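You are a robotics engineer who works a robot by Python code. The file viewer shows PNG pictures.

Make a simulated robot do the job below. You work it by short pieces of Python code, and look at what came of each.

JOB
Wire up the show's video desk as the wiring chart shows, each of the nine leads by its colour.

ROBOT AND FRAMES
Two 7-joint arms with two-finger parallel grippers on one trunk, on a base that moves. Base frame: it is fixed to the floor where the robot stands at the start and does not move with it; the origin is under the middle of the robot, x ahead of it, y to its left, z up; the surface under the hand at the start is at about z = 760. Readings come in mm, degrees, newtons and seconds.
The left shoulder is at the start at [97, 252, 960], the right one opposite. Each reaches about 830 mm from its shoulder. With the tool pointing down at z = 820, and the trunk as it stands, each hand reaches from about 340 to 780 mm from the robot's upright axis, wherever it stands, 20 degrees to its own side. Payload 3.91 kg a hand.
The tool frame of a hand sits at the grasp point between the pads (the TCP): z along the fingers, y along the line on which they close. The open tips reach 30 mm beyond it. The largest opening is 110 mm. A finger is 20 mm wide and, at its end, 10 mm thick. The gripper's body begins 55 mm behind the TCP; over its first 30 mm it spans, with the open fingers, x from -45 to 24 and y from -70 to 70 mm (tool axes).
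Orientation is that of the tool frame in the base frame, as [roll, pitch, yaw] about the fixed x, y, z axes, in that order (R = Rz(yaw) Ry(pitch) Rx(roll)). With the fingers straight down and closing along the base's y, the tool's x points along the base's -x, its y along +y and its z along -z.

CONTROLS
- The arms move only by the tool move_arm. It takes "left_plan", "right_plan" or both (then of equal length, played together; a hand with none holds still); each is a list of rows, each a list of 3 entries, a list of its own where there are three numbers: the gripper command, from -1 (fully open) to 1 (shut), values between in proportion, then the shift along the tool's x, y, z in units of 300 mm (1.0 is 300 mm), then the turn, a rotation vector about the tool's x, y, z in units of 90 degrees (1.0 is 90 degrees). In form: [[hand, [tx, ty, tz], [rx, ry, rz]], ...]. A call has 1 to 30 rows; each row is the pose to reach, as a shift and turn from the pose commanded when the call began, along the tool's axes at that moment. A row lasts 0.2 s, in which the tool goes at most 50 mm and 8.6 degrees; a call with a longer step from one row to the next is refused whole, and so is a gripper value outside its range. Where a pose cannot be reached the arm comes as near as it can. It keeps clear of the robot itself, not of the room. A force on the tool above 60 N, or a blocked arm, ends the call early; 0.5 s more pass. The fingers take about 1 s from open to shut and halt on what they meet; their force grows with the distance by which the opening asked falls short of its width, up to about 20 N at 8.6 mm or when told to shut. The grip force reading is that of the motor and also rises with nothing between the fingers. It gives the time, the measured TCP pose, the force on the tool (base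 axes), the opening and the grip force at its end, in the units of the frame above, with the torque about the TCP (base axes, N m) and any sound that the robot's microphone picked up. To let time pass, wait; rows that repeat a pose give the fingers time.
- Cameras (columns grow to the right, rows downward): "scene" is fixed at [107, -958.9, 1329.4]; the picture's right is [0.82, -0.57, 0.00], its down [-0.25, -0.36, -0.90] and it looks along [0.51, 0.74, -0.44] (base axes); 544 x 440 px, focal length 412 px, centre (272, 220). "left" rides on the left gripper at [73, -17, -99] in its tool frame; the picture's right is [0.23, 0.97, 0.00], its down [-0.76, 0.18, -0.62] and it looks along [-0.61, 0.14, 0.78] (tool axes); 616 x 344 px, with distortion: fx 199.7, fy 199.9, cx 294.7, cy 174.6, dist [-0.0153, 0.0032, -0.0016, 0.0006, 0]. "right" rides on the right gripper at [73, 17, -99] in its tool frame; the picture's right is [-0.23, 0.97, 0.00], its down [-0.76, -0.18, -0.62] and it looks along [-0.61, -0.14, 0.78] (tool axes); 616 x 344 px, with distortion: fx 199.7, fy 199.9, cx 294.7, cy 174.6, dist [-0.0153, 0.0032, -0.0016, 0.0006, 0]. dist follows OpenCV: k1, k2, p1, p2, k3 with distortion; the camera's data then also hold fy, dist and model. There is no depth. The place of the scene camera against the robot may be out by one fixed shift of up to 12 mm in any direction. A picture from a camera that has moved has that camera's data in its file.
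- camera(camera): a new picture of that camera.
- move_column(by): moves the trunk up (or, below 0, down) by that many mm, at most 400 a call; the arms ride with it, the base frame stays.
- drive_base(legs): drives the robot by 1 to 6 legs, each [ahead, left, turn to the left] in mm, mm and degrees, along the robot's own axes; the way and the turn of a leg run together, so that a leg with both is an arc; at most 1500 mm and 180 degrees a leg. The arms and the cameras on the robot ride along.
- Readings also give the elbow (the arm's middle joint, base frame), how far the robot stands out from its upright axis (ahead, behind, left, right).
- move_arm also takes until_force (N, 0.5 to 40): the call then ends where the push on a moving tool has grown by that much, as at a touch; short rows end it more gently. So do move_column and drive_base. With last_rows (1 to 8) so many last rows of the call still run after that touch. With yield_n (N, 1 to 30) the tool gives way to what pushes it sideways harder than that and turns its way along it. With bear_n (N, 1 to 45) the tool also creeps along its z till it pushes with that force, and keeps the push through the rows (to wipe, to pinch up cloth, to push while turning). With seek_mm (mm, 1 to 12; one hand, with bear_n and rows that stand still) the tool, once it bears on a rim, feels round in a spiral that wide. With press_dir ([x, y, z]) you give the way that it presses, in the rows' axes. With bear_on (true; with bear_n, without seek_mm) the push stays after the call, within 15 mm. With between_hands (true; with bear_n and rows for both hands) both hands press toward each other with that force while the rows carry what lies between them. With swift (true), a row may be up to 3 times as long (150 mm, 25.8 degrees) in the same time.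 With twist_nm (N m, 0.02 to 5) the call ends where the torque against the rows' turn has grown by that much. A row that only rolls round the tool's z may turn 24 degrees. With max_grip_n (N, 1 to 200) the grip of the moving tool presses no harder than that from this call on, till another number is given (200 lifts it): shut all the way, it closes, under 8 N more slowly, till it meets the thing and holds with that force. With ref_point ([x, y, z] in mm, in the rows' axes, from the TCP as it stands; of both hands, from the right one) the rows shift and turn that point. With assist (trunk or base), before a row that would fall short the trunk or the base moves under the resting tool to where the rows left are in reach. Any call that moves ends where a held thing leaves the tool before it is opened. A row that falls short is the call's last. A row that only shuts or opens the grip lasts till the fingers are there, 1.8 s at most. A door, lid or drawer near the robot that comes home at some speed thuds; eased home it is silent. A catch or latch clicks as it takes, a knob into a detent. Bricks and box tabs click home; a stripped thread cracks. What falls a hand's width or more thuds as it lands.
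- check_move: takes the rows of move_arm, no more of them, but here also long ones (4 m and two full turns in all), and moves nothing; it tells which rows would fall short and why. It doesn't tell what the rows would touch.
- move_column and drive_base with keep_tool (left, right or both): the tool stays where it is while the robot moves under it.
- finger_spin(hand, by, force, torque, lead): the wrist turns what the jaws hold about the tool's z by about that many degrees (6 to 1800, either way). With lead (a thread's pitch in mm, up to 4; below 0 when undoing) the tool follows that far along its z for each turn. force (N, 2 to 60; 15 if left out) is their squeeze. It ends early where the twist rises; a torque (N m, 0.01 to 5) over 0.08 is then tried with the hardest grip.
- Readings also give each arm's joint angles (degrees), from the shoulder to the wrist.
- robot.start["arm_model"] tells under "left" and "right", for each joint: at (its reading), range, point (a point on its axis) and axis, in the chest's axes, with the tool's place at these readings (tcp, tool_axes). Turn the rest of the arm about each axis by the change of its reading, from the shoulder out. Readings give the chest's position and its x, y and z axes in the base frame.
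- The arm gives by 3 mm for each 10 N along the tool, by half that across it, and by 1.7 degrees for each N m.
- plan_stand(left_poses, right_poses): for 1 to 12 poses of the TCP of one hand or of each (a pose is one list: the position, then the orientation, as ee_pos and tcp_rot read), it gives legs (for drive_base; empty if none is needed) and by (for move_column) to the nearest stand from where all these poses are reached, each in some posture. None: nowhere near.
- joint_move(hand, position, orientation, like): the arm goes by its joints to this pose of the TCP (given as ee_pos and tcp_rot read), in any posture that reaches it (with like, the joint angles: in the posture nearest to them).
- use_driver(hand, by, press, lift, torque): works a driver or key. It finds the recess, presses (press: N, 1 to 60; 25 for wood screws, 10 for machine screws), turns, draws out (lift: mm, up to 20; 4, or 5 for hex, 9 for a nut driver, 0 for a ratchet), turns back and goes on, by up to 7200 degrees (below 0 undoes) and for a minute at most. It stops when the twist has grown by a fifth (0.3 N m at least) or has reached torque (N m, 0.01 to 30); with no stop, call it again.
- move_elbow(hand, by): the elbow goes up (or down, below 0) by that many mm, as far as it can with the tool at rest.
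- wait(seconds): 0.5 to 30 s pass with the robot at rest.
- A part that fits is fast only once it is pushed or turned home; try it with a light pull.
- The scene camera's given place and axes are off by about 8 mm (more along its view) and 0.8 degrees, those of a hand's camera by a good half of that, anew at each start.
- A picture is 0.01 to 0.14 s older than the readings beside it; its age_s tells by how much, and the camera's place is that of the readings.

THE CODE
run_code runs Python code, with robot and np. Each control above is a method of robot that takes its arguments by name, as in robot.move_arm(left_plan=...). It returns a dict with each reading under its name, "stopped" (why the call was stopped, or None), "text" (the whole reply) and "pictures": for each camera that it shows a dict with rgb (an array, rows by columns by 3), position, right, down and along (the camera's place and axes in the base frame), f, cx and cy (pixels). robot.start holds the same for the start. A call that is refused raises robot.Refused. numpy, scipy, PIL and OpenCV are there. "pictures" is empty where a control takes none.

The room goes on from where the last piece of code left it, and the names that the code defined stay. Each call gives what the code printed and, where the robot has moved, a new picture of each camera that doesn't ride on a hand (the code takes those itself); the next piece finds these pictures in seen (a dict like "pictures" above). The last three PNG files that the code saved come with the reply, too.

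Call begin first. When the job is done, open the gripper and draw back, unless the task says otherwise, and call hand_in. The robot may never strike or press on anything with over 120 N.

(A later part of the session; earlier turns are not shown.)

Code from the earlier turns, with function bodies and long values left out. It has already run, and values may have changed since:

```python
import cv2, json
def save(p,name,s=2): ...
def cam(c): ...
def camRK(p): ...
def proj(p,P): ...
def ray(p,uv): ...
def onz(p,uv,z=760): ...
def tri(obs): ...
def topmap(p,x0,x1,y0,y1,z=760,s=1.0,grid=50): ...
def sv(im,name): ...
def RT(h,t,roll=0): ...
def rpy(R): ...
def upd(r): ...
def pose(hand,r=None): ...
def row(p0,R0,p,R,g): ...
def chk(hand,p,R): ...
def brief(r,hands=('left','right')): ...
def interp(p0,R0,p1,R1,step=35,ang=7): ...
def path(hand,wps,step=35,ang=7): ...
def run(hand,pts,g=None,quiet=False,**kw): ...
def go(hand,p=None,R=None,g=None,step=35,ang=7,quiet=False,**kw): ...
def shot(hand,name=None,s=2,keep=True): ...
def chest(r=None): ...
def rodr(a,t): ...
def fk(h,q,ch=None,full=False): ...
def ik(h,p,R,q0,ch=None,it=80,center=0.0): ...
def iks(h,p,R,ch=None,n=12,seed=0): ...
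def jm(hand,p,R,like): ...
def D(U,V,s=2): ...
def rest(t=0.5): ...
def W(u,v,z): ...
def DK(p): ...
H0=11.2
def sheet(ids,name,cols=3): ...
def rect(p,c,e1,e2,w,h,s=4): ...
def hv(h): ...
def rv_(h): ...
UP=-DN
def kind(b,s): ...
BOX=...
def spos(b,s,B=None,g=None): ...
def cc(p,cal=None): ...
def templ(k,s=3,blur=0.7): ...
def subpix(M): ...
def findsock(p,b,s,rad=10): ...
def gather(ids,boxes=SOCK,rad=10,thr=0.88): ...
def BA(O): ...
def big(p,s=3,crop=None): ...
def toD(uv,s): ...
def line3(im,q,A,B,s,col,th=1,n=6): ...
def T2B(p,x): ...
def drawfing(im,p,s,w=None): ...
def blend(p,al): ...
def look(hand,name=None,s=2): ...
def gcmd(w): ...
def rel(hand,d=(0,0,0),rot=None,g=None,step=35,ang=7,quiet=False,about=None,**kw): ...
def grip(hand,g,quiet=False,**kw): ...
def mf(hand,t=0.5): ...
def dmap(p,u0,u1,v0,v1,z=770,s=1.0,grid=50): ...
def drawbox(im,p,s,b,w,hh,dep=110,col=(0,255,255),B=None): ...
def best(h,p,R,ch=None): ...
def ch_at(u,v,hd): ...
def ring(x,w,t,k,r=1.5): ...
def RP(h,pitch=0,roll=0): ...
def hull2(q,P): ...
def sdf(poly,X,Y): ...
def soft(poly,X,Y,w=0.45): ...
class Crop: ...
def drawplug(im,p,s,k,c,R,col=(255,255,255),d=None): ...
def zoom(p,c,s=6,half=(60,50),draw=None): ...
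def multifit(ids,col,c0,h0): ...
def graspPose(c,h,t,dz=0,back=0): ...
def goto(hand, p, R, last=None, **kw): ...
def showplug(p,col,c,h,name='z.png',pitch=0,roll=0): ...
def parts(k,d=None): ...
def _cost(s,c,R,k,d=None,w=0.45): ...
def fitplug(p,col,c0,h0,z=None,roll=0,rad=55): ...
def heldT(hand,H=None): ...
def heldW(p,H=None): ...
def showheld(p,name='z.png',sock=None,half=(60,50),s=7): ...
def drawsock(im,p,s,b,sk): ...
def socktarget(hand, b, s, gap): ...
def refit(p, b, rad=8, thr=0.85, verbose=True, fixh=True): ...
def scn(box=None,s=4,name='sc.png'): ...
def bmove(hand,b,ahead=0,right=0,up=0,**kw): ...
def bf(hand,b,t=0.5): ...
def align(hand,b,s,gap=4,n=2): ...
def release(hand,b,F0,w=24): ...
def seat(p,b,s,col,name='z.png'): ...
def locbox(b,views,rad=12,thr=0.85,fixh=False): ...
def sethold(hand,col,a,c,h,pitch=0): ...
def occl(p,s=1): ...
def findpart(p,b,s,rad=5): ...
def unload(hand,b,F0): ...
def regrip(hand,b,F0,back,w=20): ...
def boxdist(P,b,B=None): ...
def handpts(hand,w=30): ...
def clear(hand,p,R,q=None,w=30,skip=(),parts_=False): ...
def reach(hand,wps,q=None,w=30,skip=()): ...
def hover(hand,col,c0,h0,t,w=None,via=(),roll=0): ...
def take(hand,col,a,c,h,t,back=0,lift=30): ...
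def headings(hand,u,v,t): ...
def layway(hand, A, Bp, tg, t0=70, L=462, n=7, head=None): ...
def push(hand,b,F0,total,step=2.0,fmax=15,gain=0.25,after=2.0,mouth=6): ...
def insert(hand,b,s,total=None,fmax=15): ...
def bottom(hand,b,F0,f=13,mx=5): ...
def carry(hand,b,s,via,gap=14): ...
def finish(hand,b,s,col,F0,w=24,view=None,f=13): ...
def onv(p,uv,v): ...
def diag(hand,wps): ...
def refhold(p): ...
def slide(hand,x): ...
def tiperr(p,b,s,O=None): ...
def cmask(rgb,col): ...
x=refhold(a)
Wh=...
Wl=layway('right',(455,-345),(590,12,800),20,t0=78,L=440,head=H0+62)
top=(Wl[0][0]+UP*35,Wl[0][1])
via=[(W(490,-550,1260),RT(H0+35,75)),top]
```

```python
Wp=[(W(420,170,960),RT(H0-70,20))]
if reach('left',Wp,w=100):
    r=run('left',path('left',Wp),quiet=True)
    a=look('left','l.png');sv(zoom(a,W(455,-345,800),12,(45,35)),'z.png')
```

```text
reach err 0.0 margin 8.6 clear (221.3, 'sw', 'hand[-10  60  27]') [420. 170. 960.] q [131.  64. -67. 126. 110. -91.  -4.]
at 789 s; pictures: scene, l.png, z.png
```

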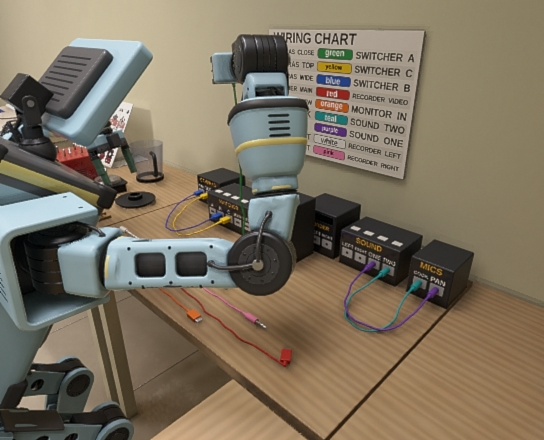

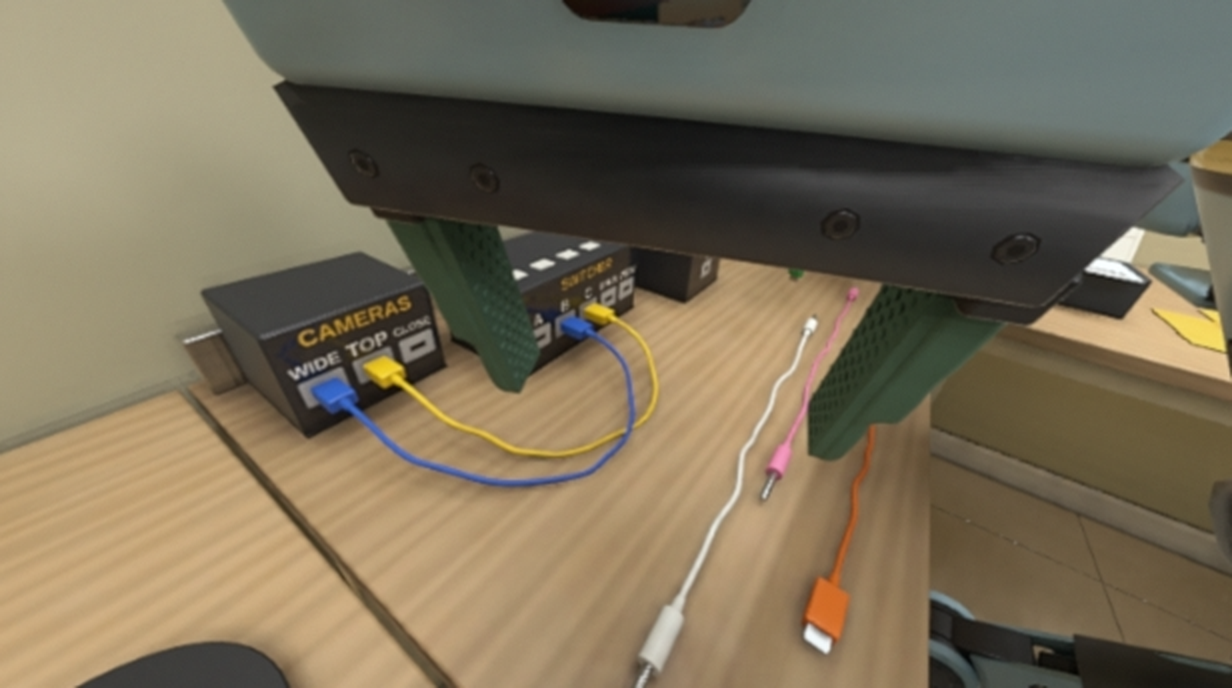

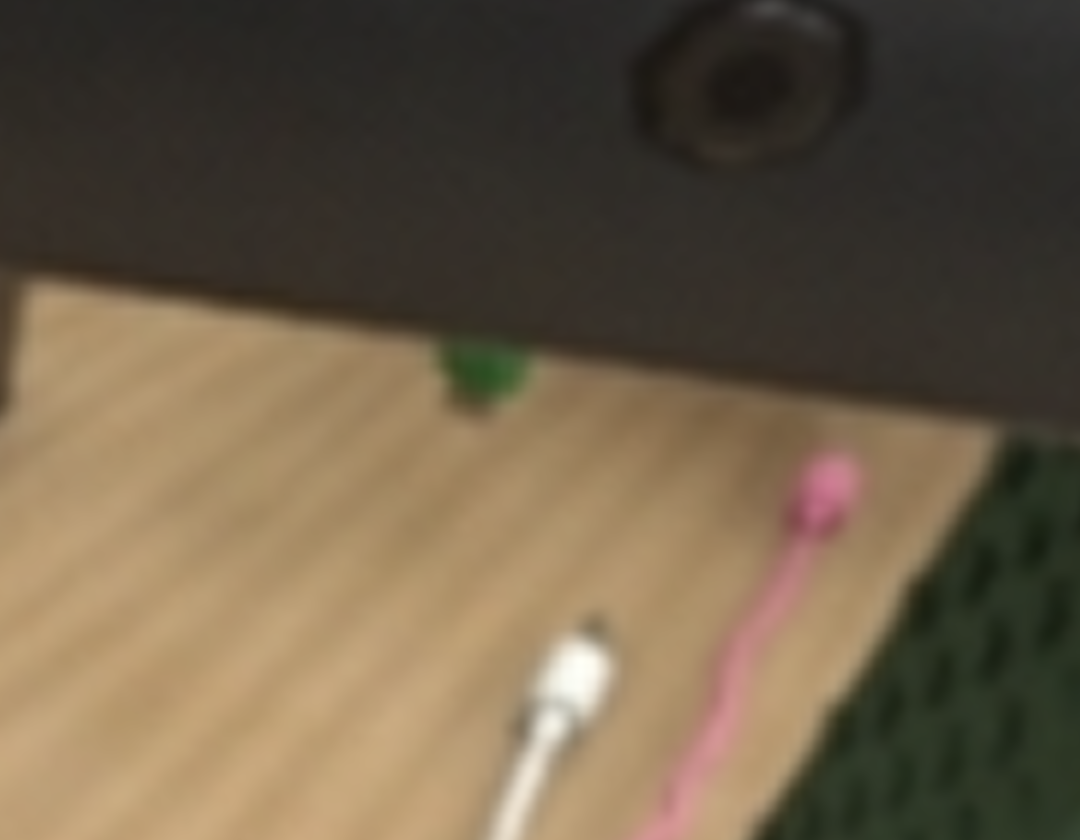

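```python
Wp=[(W(420,150,940),RT(H0-72,34))]
if reach('left',Wp,w=100):
    r=run('left',path('left',Wp),quiet=True)
a=look('left','l.png');sv(zoom(a,W(455,-345,810),12,(45,35)),'z.png')
M=cmask(a['rgb'],'green');uv=proj(cc(a),W(455,-345,810)).round().astype(int)
sub=M[uv[1]-25:uv[1]+25,uv[0]-25:uv[0]+25]
ys,xs=np.nonzero(sub>0.5);P=np.array([onv(cc(a),(x+uv[0]-25,y+uv[1]-25),-345) for x,y in zip(xs,ys)])
i=np.argsort(P[:,2]);print(P[i[:6]],DK(pose('right')[0]))
lo=P[P[:,2]<P[:,2].min()+28];print(lo.min(0),lo.max(0))
```

```text
reach err 0.0 margin 13.3 clear (199.9, 'sw', 'hand[-10  60  27]') [420. 150. 940.] q [121.  70. -63. 131. 109. -74. -10.]
[[ 471.62 -345.    807.07]
 [ 468.77 -345.    807.88]
 [ 475.15 -345.    809.29]
 [ 472.29 -345.    810.1 ]
 [ 469.44 -345.    810.89]
 [ 478.69 -345.    811.53]] [ 467.63 -323.19 1255.6 ]
[ 464.34 -345.    807.07] [ 483.31 -345.    834.82]
at 795 s; pictures: scene, l.png, z.png
```

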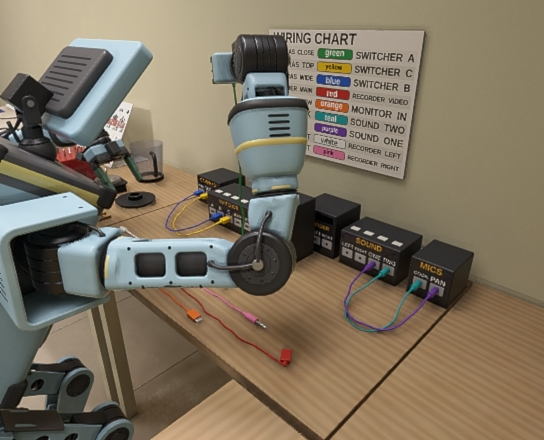

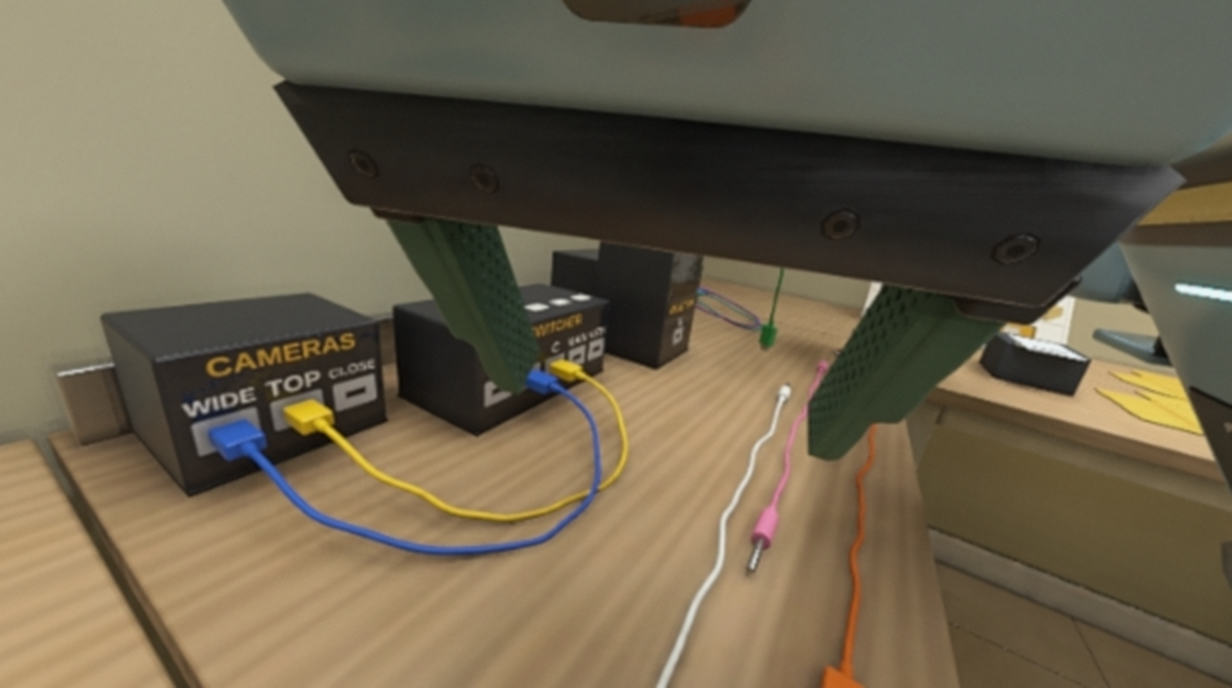

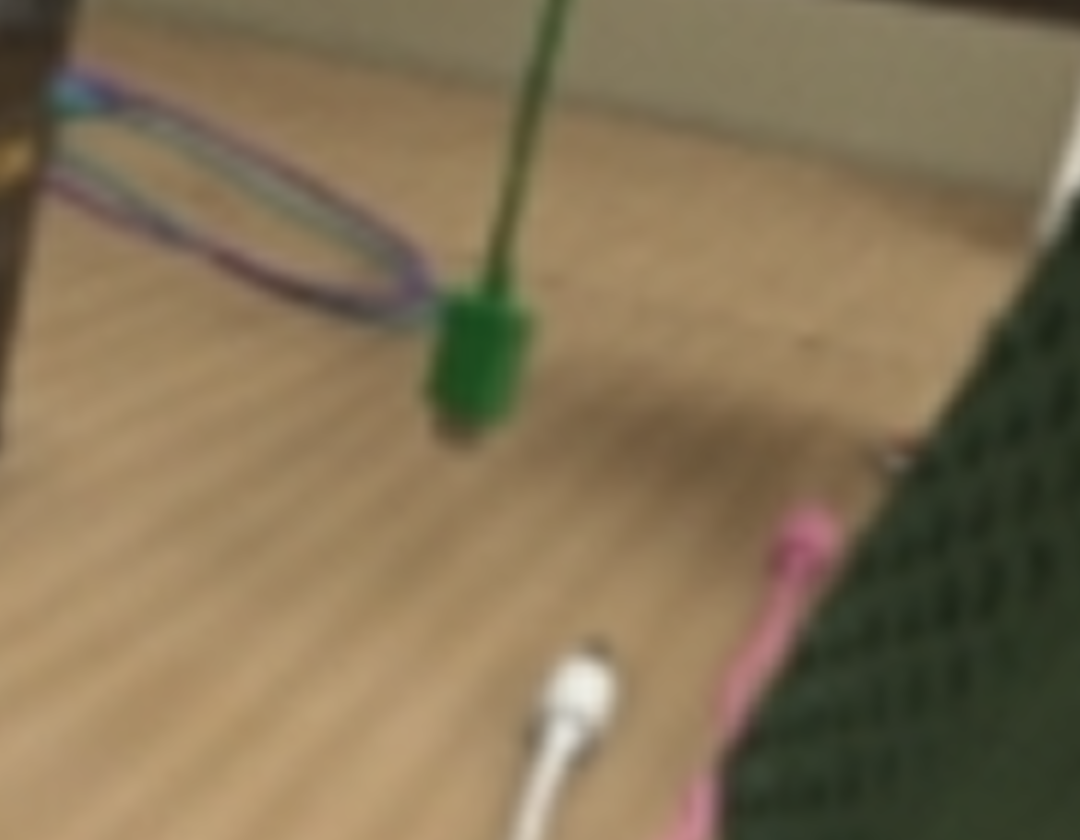

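```python
def rearpose(hand,P,hd,t):
    c,Rp=heldT(hand);R=RT(hd,t);return P-R@(c-Rp[:,0]*24),R
def rearnow(hand):
    p,R=pose(hand);c,Rp=heldT(hand);return p+R@(c-Rp[:,0]*24)
def lay2(hand,A,e,zt,prof,hd):
    e=np.array(e,float);e/=np.linalg.norm(e)
    return [rearpose(hand,W(*(np.array(A)+e*x),zt-dz),hd if np.isscalar(hd) else hd[i],t) for i,(x,dz,t) in enumerate(prof)]
P0=DK(rearnow('right'));print(P0)
zt=P0[2]-40
A=P0[:2]+[-17,-35]
prof=[(0,-12,78),(15,1,78),(50,7,78),(90,15,78),(159,45,76),(210,82,72)]
Wl=lay2('right',A,(135,375),zt,prof,H0+66)
for p,R in Wl: print(DK(p))
if reach('right',Wl,w=19):
    r=run('right',path('right',Wl[:1],step=8,ang=3),quiet=True);rest(1.0)
    r=run('right',path('right',Wl[1:],step=10,ang=3),quiet=True)
    a=look('left','l.png');sv(zoom(a,W(465,-325,790),12,(45,35)),'z.png')
```

```text
[ 472.82 -311.69 1230.01]
[ 451.58 -358.43 1227.66]
[ 456.66 -344.32 1214.66]
[ 468.52 -311.38 1208.66]
[ 482.07 -273.75 1200.66]
[ 505.81 -208.   1171.08]
[ 523.83 -158.33 1134.82]
reach err 0.0 margin 32.7 clear (182.6, 'mon', 'hand[  79   19 -107]') [ 524. -158. 1135.] q [115.  39. -36. 111.  94. -64.   4.]
at 805 s; pictures: scene, l.png, z.png
```

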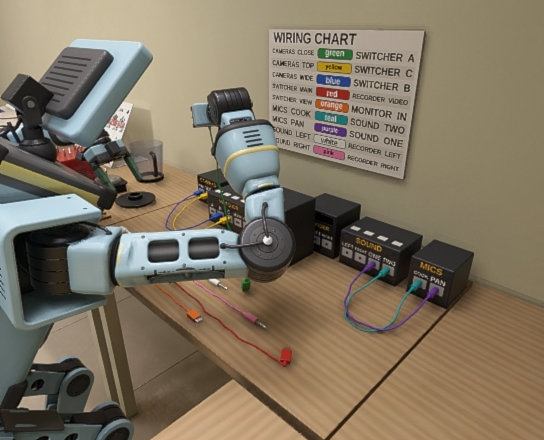

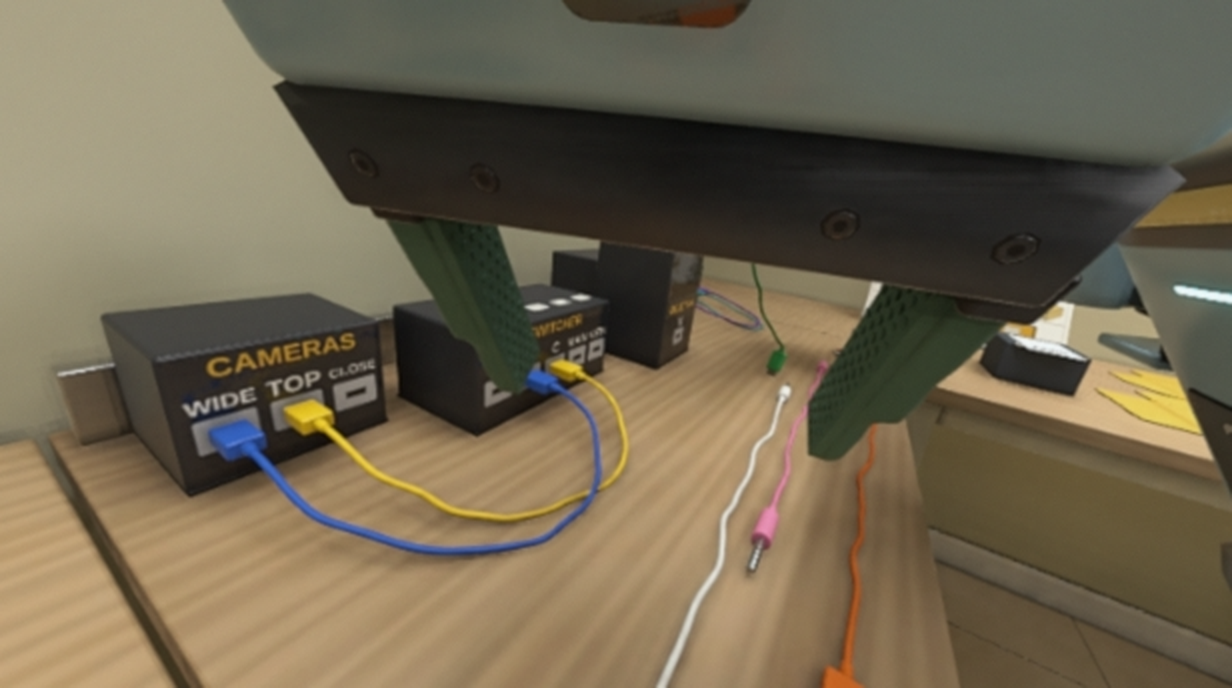

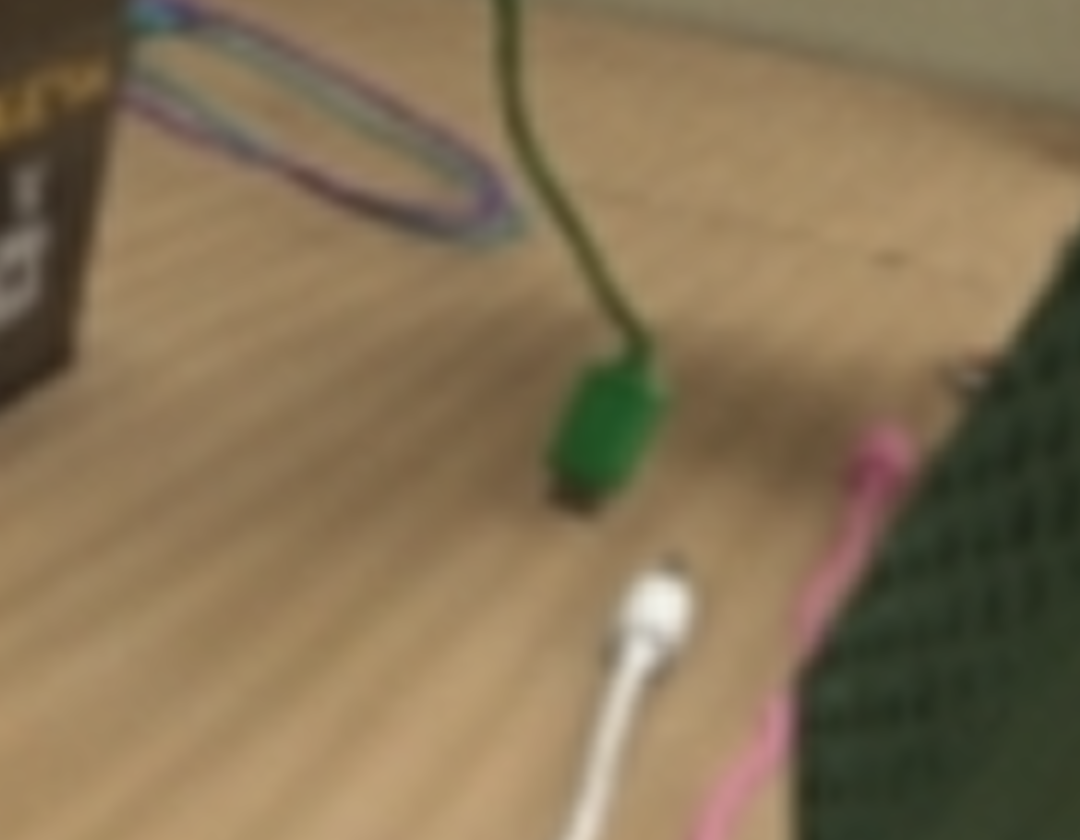

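```python
ims=[]
for x,dz,t in ((235,84,72),(260,90,70)):
    Wl=lay2('right',A,(135,375),zt,[(x,dz,t)],H0+66)
    r=run('right',path('right',Wl,step=6,ang=3),quiet=True)
    a=look('left');ps=cam('scene')
    ims.append(np.vstack([zoom(a,W(465,-325,790),8,(40,30)),cv2.resize(ps['rgb'][250:310,205:285],None,fx=8,fy=8,interpolation=cv2.INTER_CUBIC)]))
sv(np.hstack(ims),'z.png')
```

```text
at 808 s; pictures: scene, z.png
```

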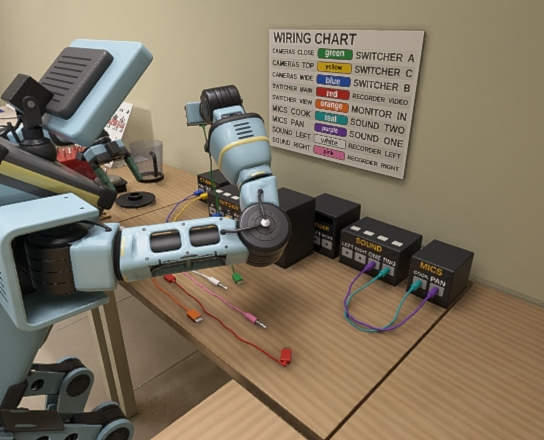

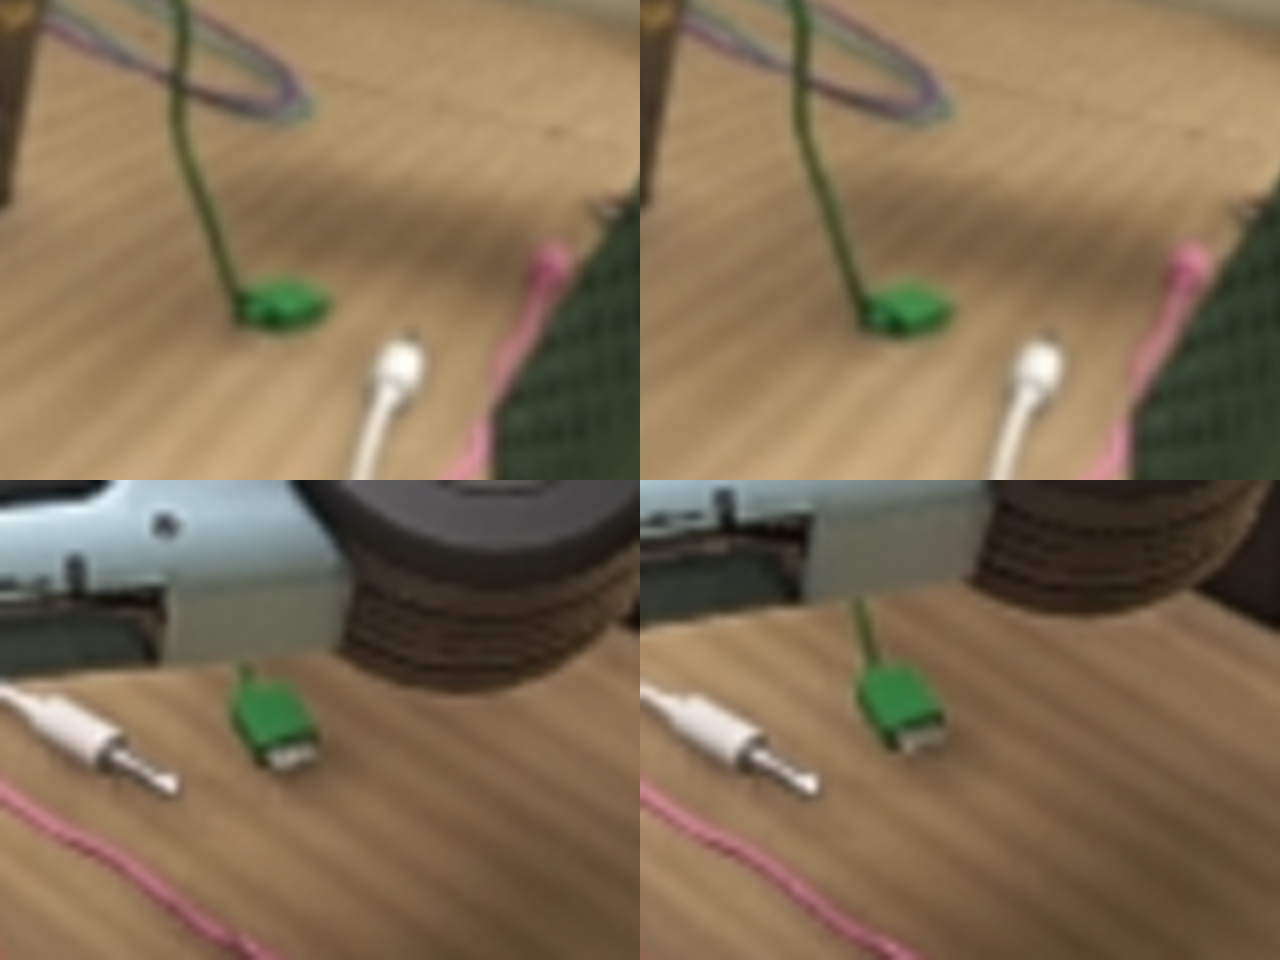

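```python
r=go('left',W(400,220,1000),RT(H0-50,25),quiet=True)
Wl=lay2('right',A,(135,375),zt,[(300,140,64),(335,220,50),(350,310,34)],[H0+60,H0+45,H0+25])
for p,R in Wl: print(DK(p))
a=carry('right','sw','A',Wl)
```

```text
[ 555.28  -69.96 1077.91]
[570.68 -31.39 998.5 ]
[582.79 -14.45 907.11]
reach err 0.0 margin 20.4 clear (10.2, 'sw', 'hand[-10  11  27]') [612.  12. 824.] q [125.  -3. -87.  69.  69. -86.  71.]
(array([15.03, -3.06,  3.43]), array([ 0.59,  0.21, -0.04]), 'part 0.98 0.37') width 19.3
at 816 s; pictures: scene, r.png, z.png
```

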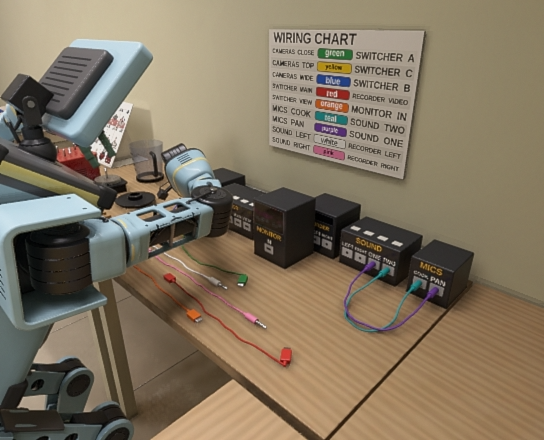

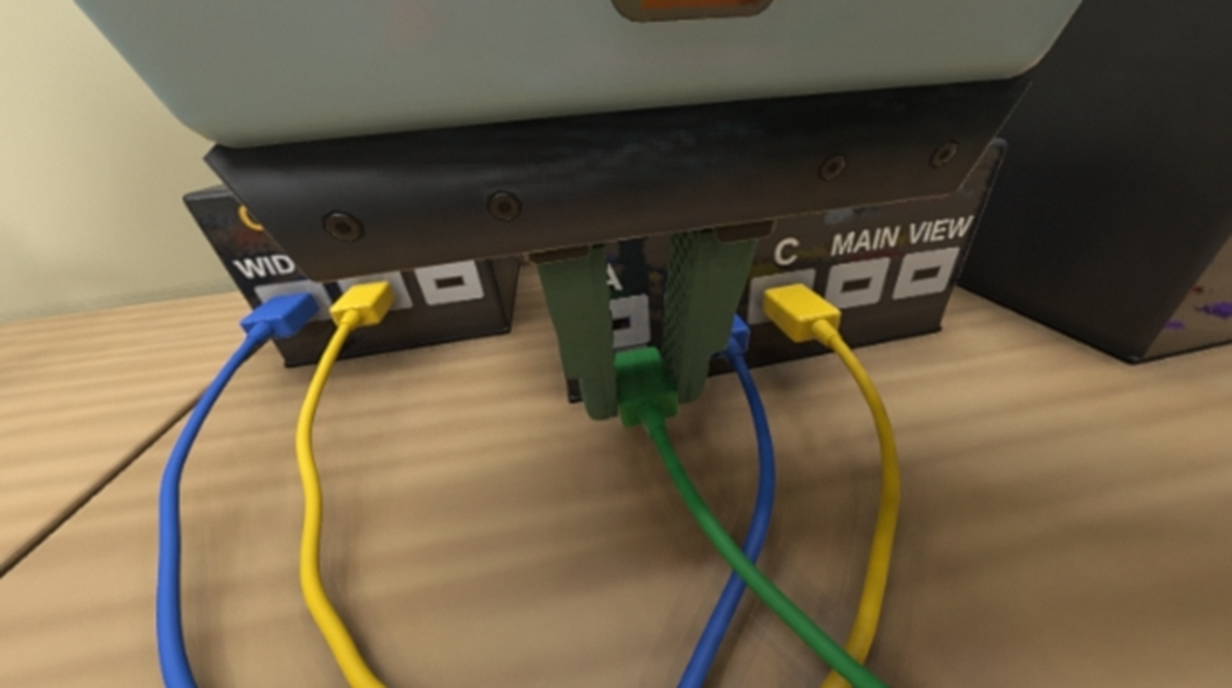

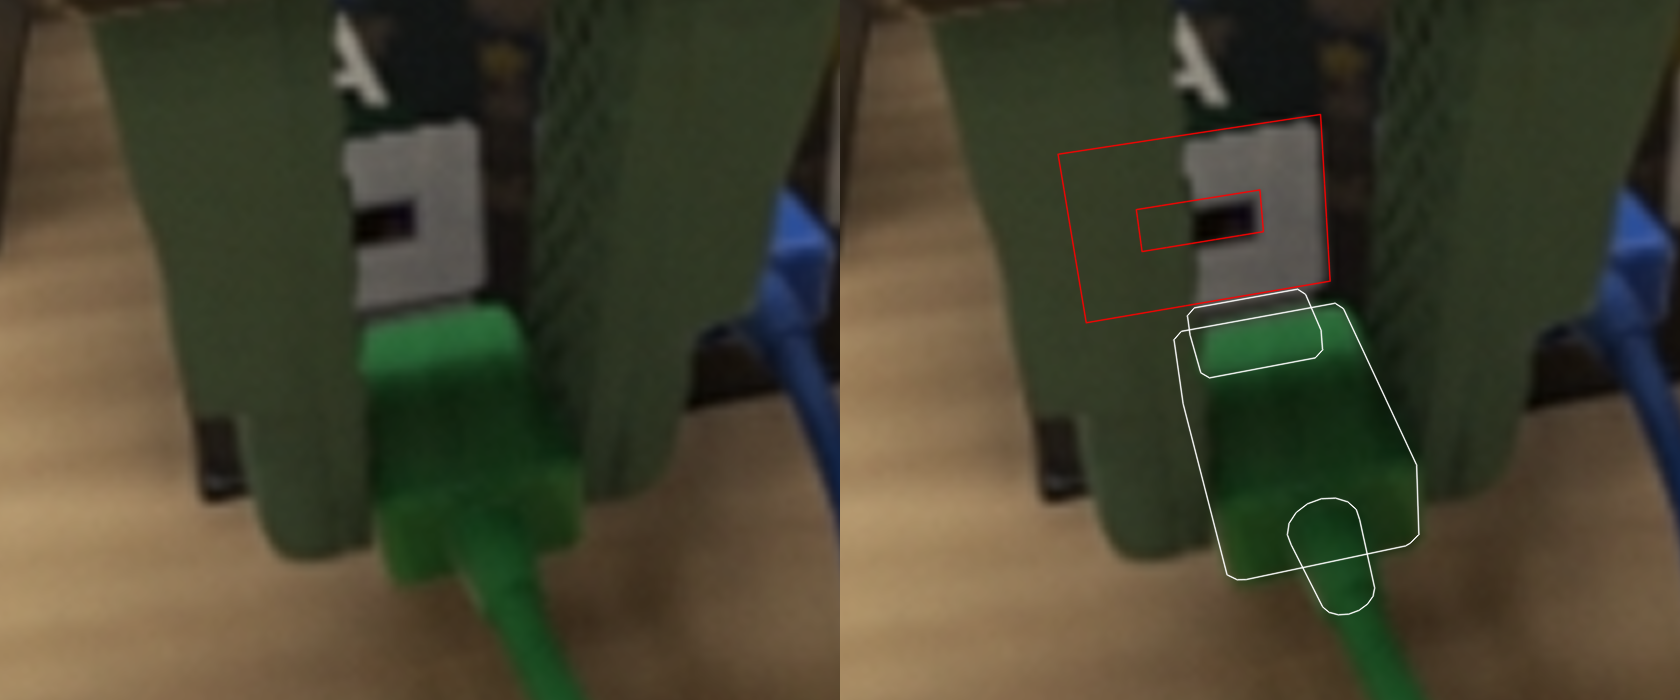

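```python
locbox('sw',[a])
ok,F0=insert('right','sw','A',fmax=17)
a=look('right');Bs=BOX['sw'].copy();locbox('sw',[a])
```

```text
sw face [640.1  -65.44] h 12.8 n 2 res 0.16 | from start [-2.32  0.59] 2.4 mm 0.6 deg
err [11.85 -3.44  4.98] ang [0.58 0.22 1.08] plates part 0.98 0.35
err [ 4.24  0.7  -1.99] ang [-0.27 -0.18  0.3 ] plates 2
err [4.27 0.31 0.67] ang [-0.22 -0.2   0.26] plates part 0.99 0.22
at mouth (array([-3.32, -1.33, -0.13]), array([-0.22, -0.24,  0.27]), 2)
1/0.0:(-0.7 -0.3 0.3)  2/1.0:(-1.9 0.0 0.0)  4/2.1:(-3.2 0.3 0.2)  5/3.1:(-5.7 0.1 0.3)  6/3.7:(-6.6 0.8 0.0)  7/4.1:(-8.1 -0.4 -0.2)  8/4.9:(-9.1 0.2 -0.9)  10/5.4:(-10.8 -0.3 -0.1)  11/6.8:(-8.7 0.1 -0.7)  12/9.5:(-9.3 0.5 -0.7)['snap']  13/9.9:(-11.6 0.3 -0.7)
width 18.8 snap 11.999999999999998
tip (array([-11.95,  -0.81,  -0.09]), array([ 0.03, -0.83,  0.08]), 2)
sw face [643.92 -67.95] h 11.8 n 2 res 0.00 | from start [ 1.52 -2.95] 3.3 mm -0.4 deg
at 833 s; pictures: scene, z.png
```

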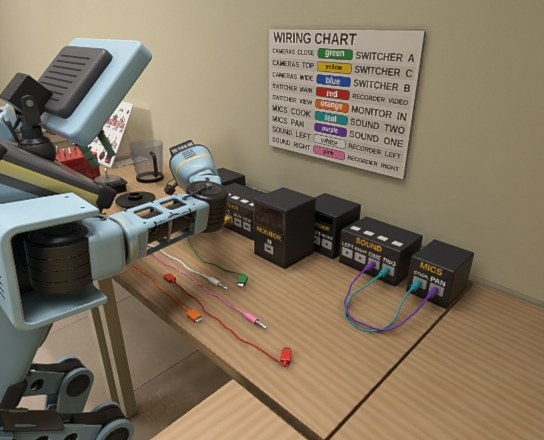

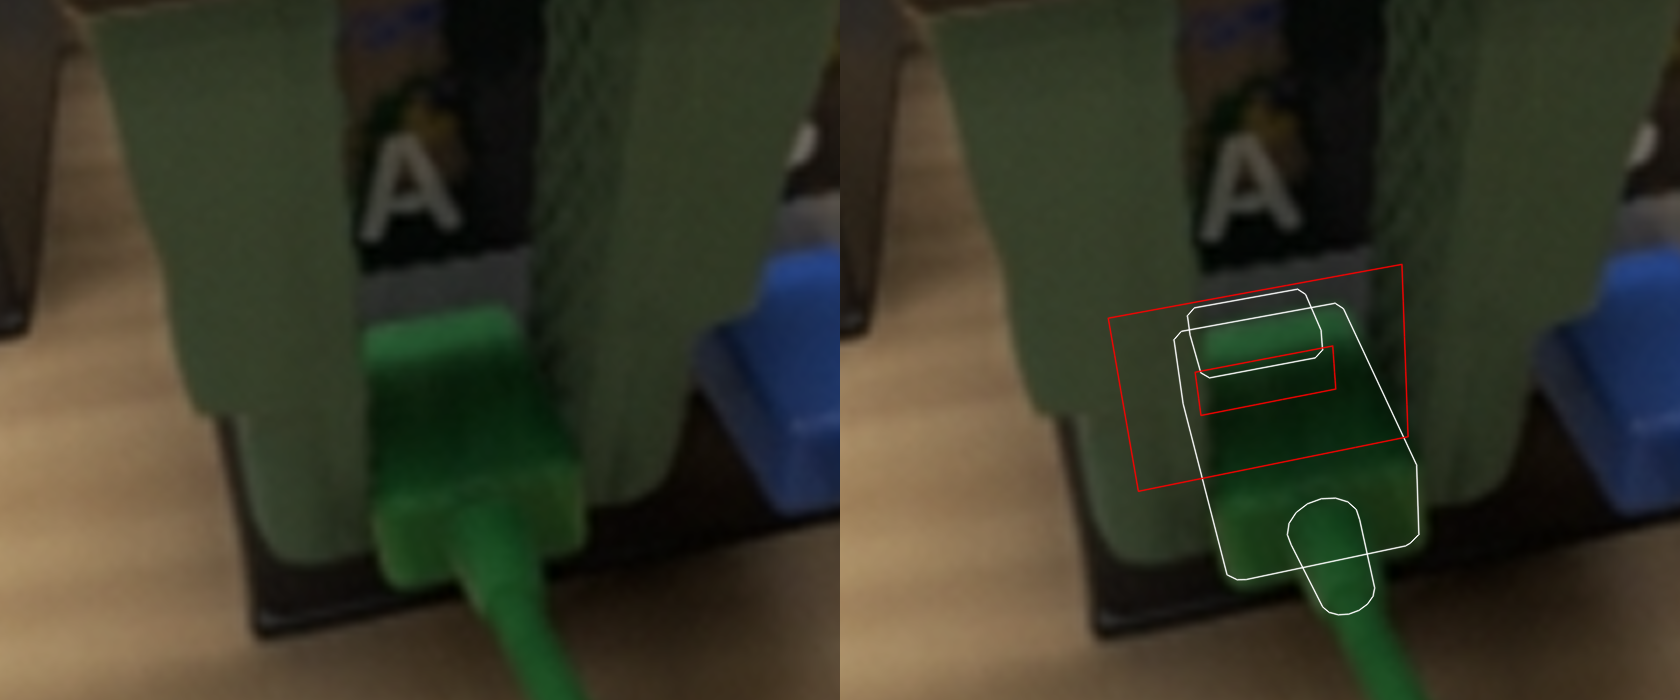

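```python
a=finish('right','sw','A','green',F0,w=27,f=12,view=(spos('sw','A')-hv(H0)*70+UP*100+rv_(H0)*20,RT(H0+15,15)));locbox('sw',[a])
Wp=[(W(500,-200,930),RT(H0+30,15)),(W(450,-400,930),RT(H0+60,8))]
if reach('right',Wp,w=100):
    r=run('right',path('right',Wp),quiet=True)
    b=look('right');sv(dmap(b,300,620,-500,-50,z=768,s=2.5),'m1.png')
```

```text
bottom ['-12.0']
before opening [-0.98 -0.76 -0.61]
reach err 0.0 margin 18.5 clear (36.7, 'sw', 'hand[-10 -60  27]') [583.   5. 891.] q [128.   3. -78.  78.  77. -95.  59.]
sw face [641.48 -66.24] h 12.1 n 2 res 0.02 | from start [-0.92 -0.91] 1.3 mm -0.1 deg
reach err 0.0 margin 16.3 clear (40.5, 'mon', 'hand[-10 -60  27]') [ 514. -165.  925.] q [136.  72. -79. 117. 104. -99. -12.]
at 843 s; pictures: scene, r.png, z.png, m1.png
```

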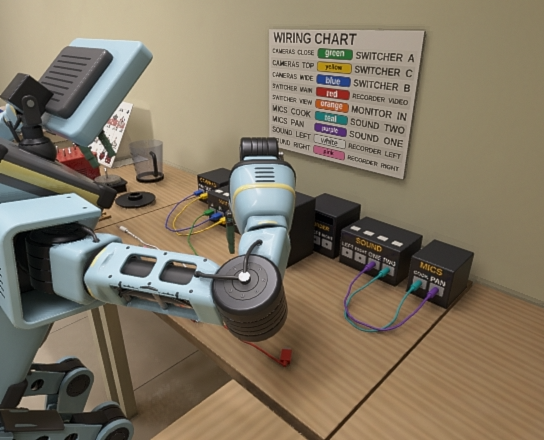

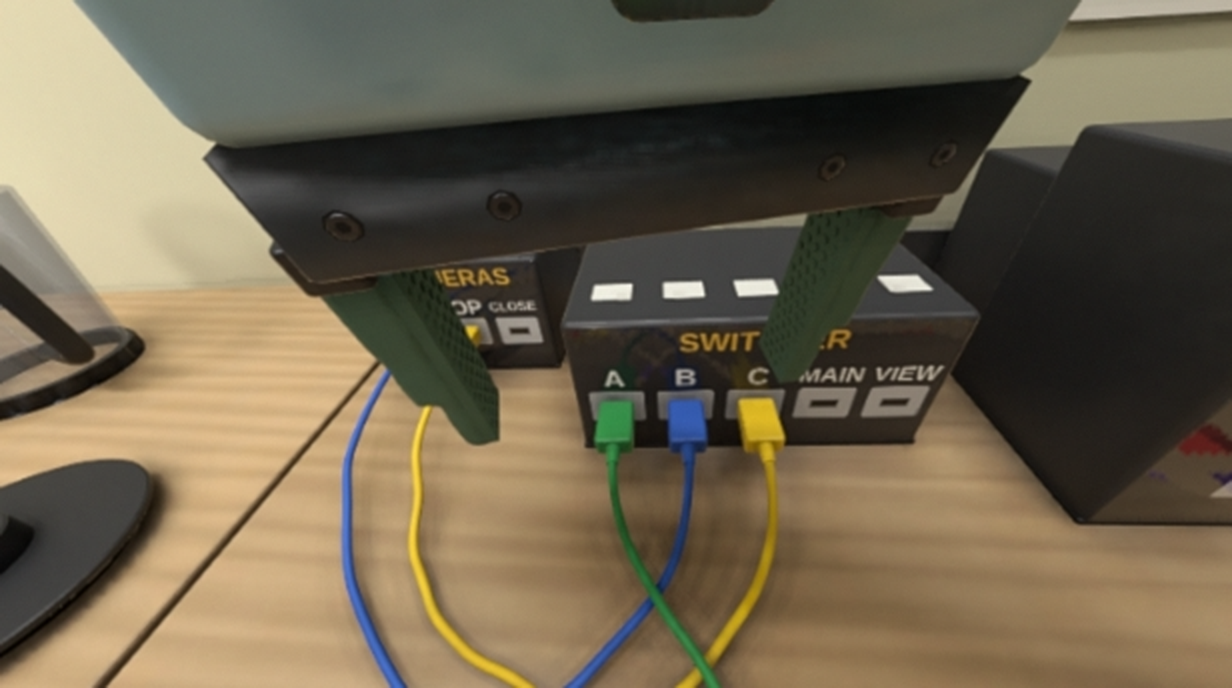

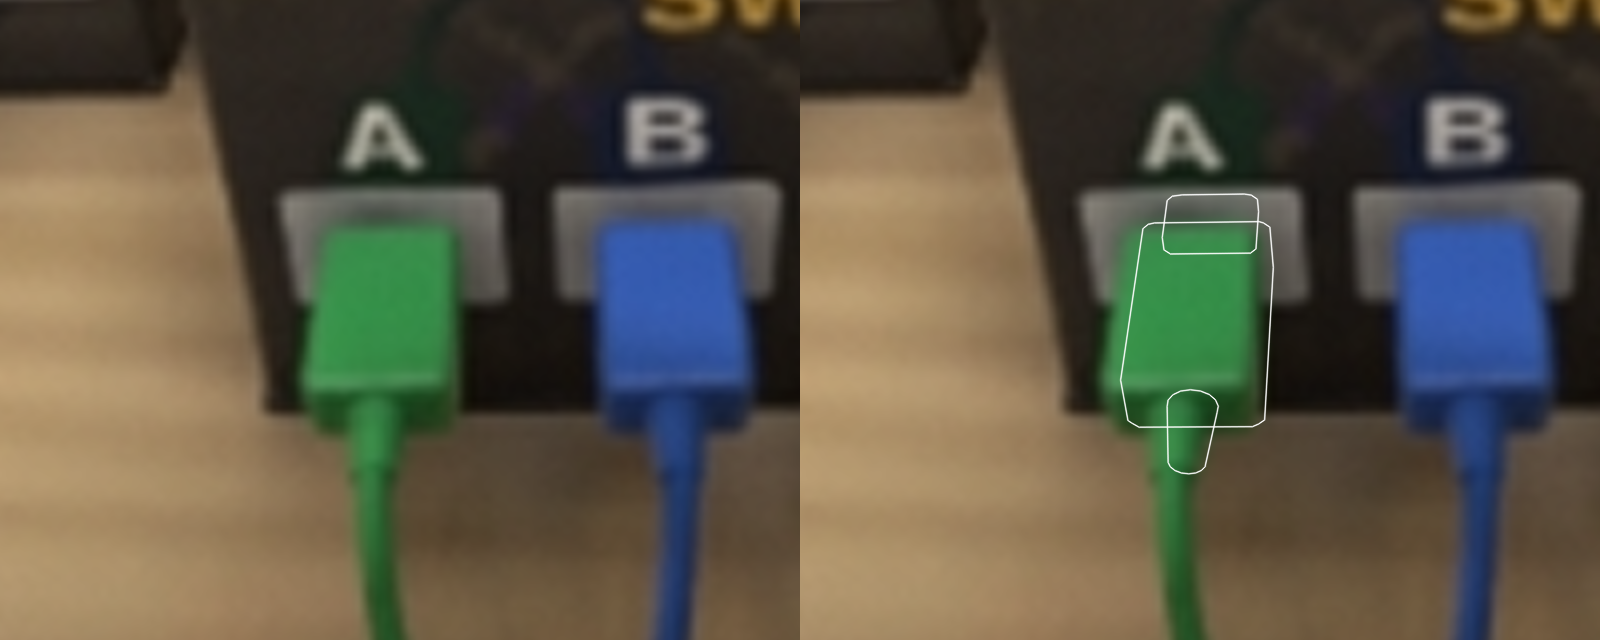

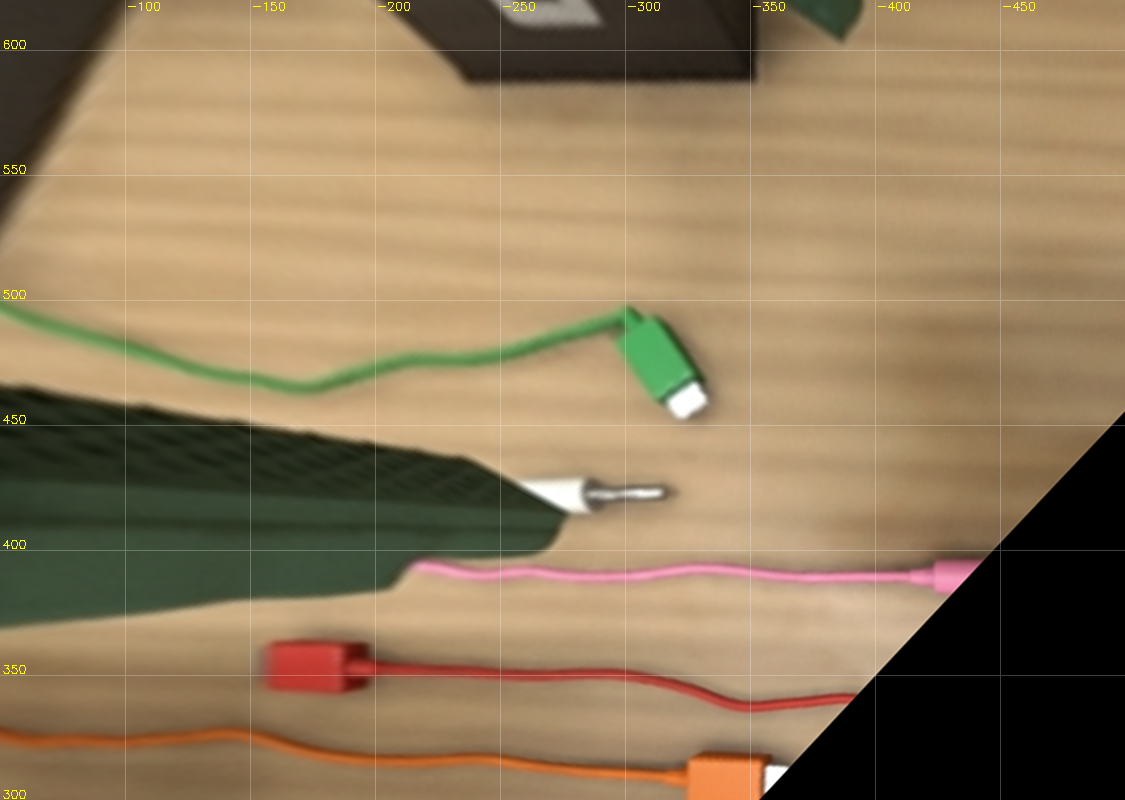

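```python
c,h,sc=fitplug(b,'green',W(476,-313,0),H0-147);print(DK(c),h-H0,sc);cF,hF=c,h
r=go('right',W(450,-500,1000),RT(H0+20,25),quiet=True)
r=upd(robot.drive_base(legs=[[0,-80,0]]));print(r['robot x, y, heading'],r['stopped'])
for hh in(-147,-135,-125):
  for t in(14,16,18):
    p,R=graspPose(cF,H0+hh,t);q,e,mg=best('left',p,R);print(hh,t,round(e),round(mg),q.round(),clear('left',p,R,q,36),chk('left',p,R)['text'][:110])
```

```text
[ 479.07 -310.96  767.75] -144.4317130031979 0.6882360654421706
[27.1, -139.6, 11.2] None
-147 14 0 10 [124. -13. -91.  60. 102. -85. -74.] (-0.5, 'mon', 'hand[  79  -15 -107]') every row is in reach
-147 16 0 10 [123. -13. -90.  59. 103. -85. -76.] (-3.7, 'mon', 'hand[  79  -15 -107]') every row is in reach
-147 18 0 10 [123. -13. -90.  58. 104. -85. -77.] (-6.7, 'mon', 'hand[  79  -15 -107]') every row is in reach
-135 14 0 12 [124. -11. -90.  64. 100. -82. -60.] (16.2, 'mon', 'hand[  79  -15 -107]') every row is in reach
-135 16 0 12 [123. -11. -90.  64. 101. -82. -61.] (13.9, 'mon', 'hand[  79  -15 -107]') every row is in reach
-135 18 0 13 [122. -10. -89.  64. 102. -81. -63.] (11.9, 'mon', 'hand[  79  -15 -107]') every row is in reach
-125 14 0 13 [124. -10. -90.  68.  98. -80. -49.] (33.2, 'mon', 'hand[  24   56 -130]') every row is in reach
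-125 16 0 14 [123.  -9. -90.  68.  99. -79. -50.] (30.3, 'mon', 'hand[  24   56 -130]') every row is in reach
-125 18 0 15 [122.  -8. -89.  68. 100. -78. -50.] (27.5, 'mon', 'hand[  24   56 -130]') every row is in reach
at 847 s; pictures: scene
```

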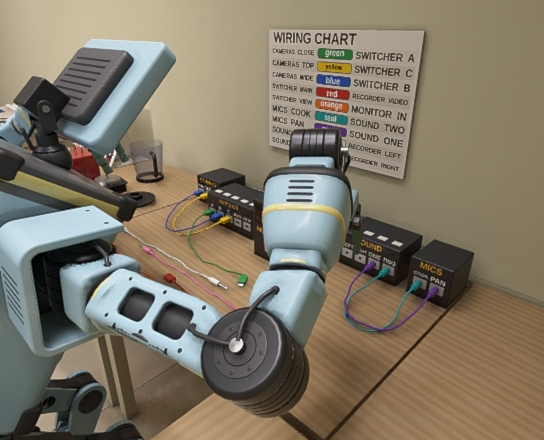

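```python
hb=H0-135
p,R=graspPose(cF,hb,16,dz=45)
Wp=[(W(460,-50,950),RT(H0-80,18)),(W(465,-280,900),RT(H0-125,16)),(p,R)]
if reach('left',Wp+[graspPose(cF,hb,16)],w=34):
    r=run('left',path('left',Wp),g=gcmd(34))
    a=look('left','r.png');c,h,sc=fitplug(a,'green',cF,hF);print(DK(c),h-H0,sc)
    p,R=graspPose(c,hb,16,dz=15)
    if reach('left',[(p,R),graspPose(c,hb,16)],w=34):
        r=goto('left',p,R,a,step=15,quiet=True)
        a=look('left');c,h,sc=fitplug(a,'green',c,h);print(DK(c),h-H0,sc);showplug(a,'green',c,h)
```

```text
reach err 0.0 margin 12.3 clear (13.9, 'mon', 'hand[  79  -15 -107]') [ 483. -307.  837.] q [123. -11. -90.  64. 101. -82. -61.]
t=850.5 stopped=None
 left p=[532.7, -207.7, 835.5] rpy=[-179.9, 16.1, 56.2] F=[-0.6, -0.1, -0.6] T=[-0.02, 0.0, -0.03] w=34.3 gf=0.1 q=[123.1, -11.0, -81.1, 64.1, 97.4, -89.3, -59.9]
 extra: {"left joints allow a turn about the tool's z of": [110.0, -230.0]}
[ 476.4  -314.13  767.75] -144.90231532807832 0.8192277903610293
reach err 0.0 margin 11.7 clear (15.6, 'mon', 'hand[  79  -15 -107]') [ 481. -309.  821.] q [120. -11. -86.  64.  97. -84. -60.]
[ 476.52 -313.55  767.75] -143.94364999086605 0.7897838342957338
at 852 s; pictures: scene, r.png, z.png
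```

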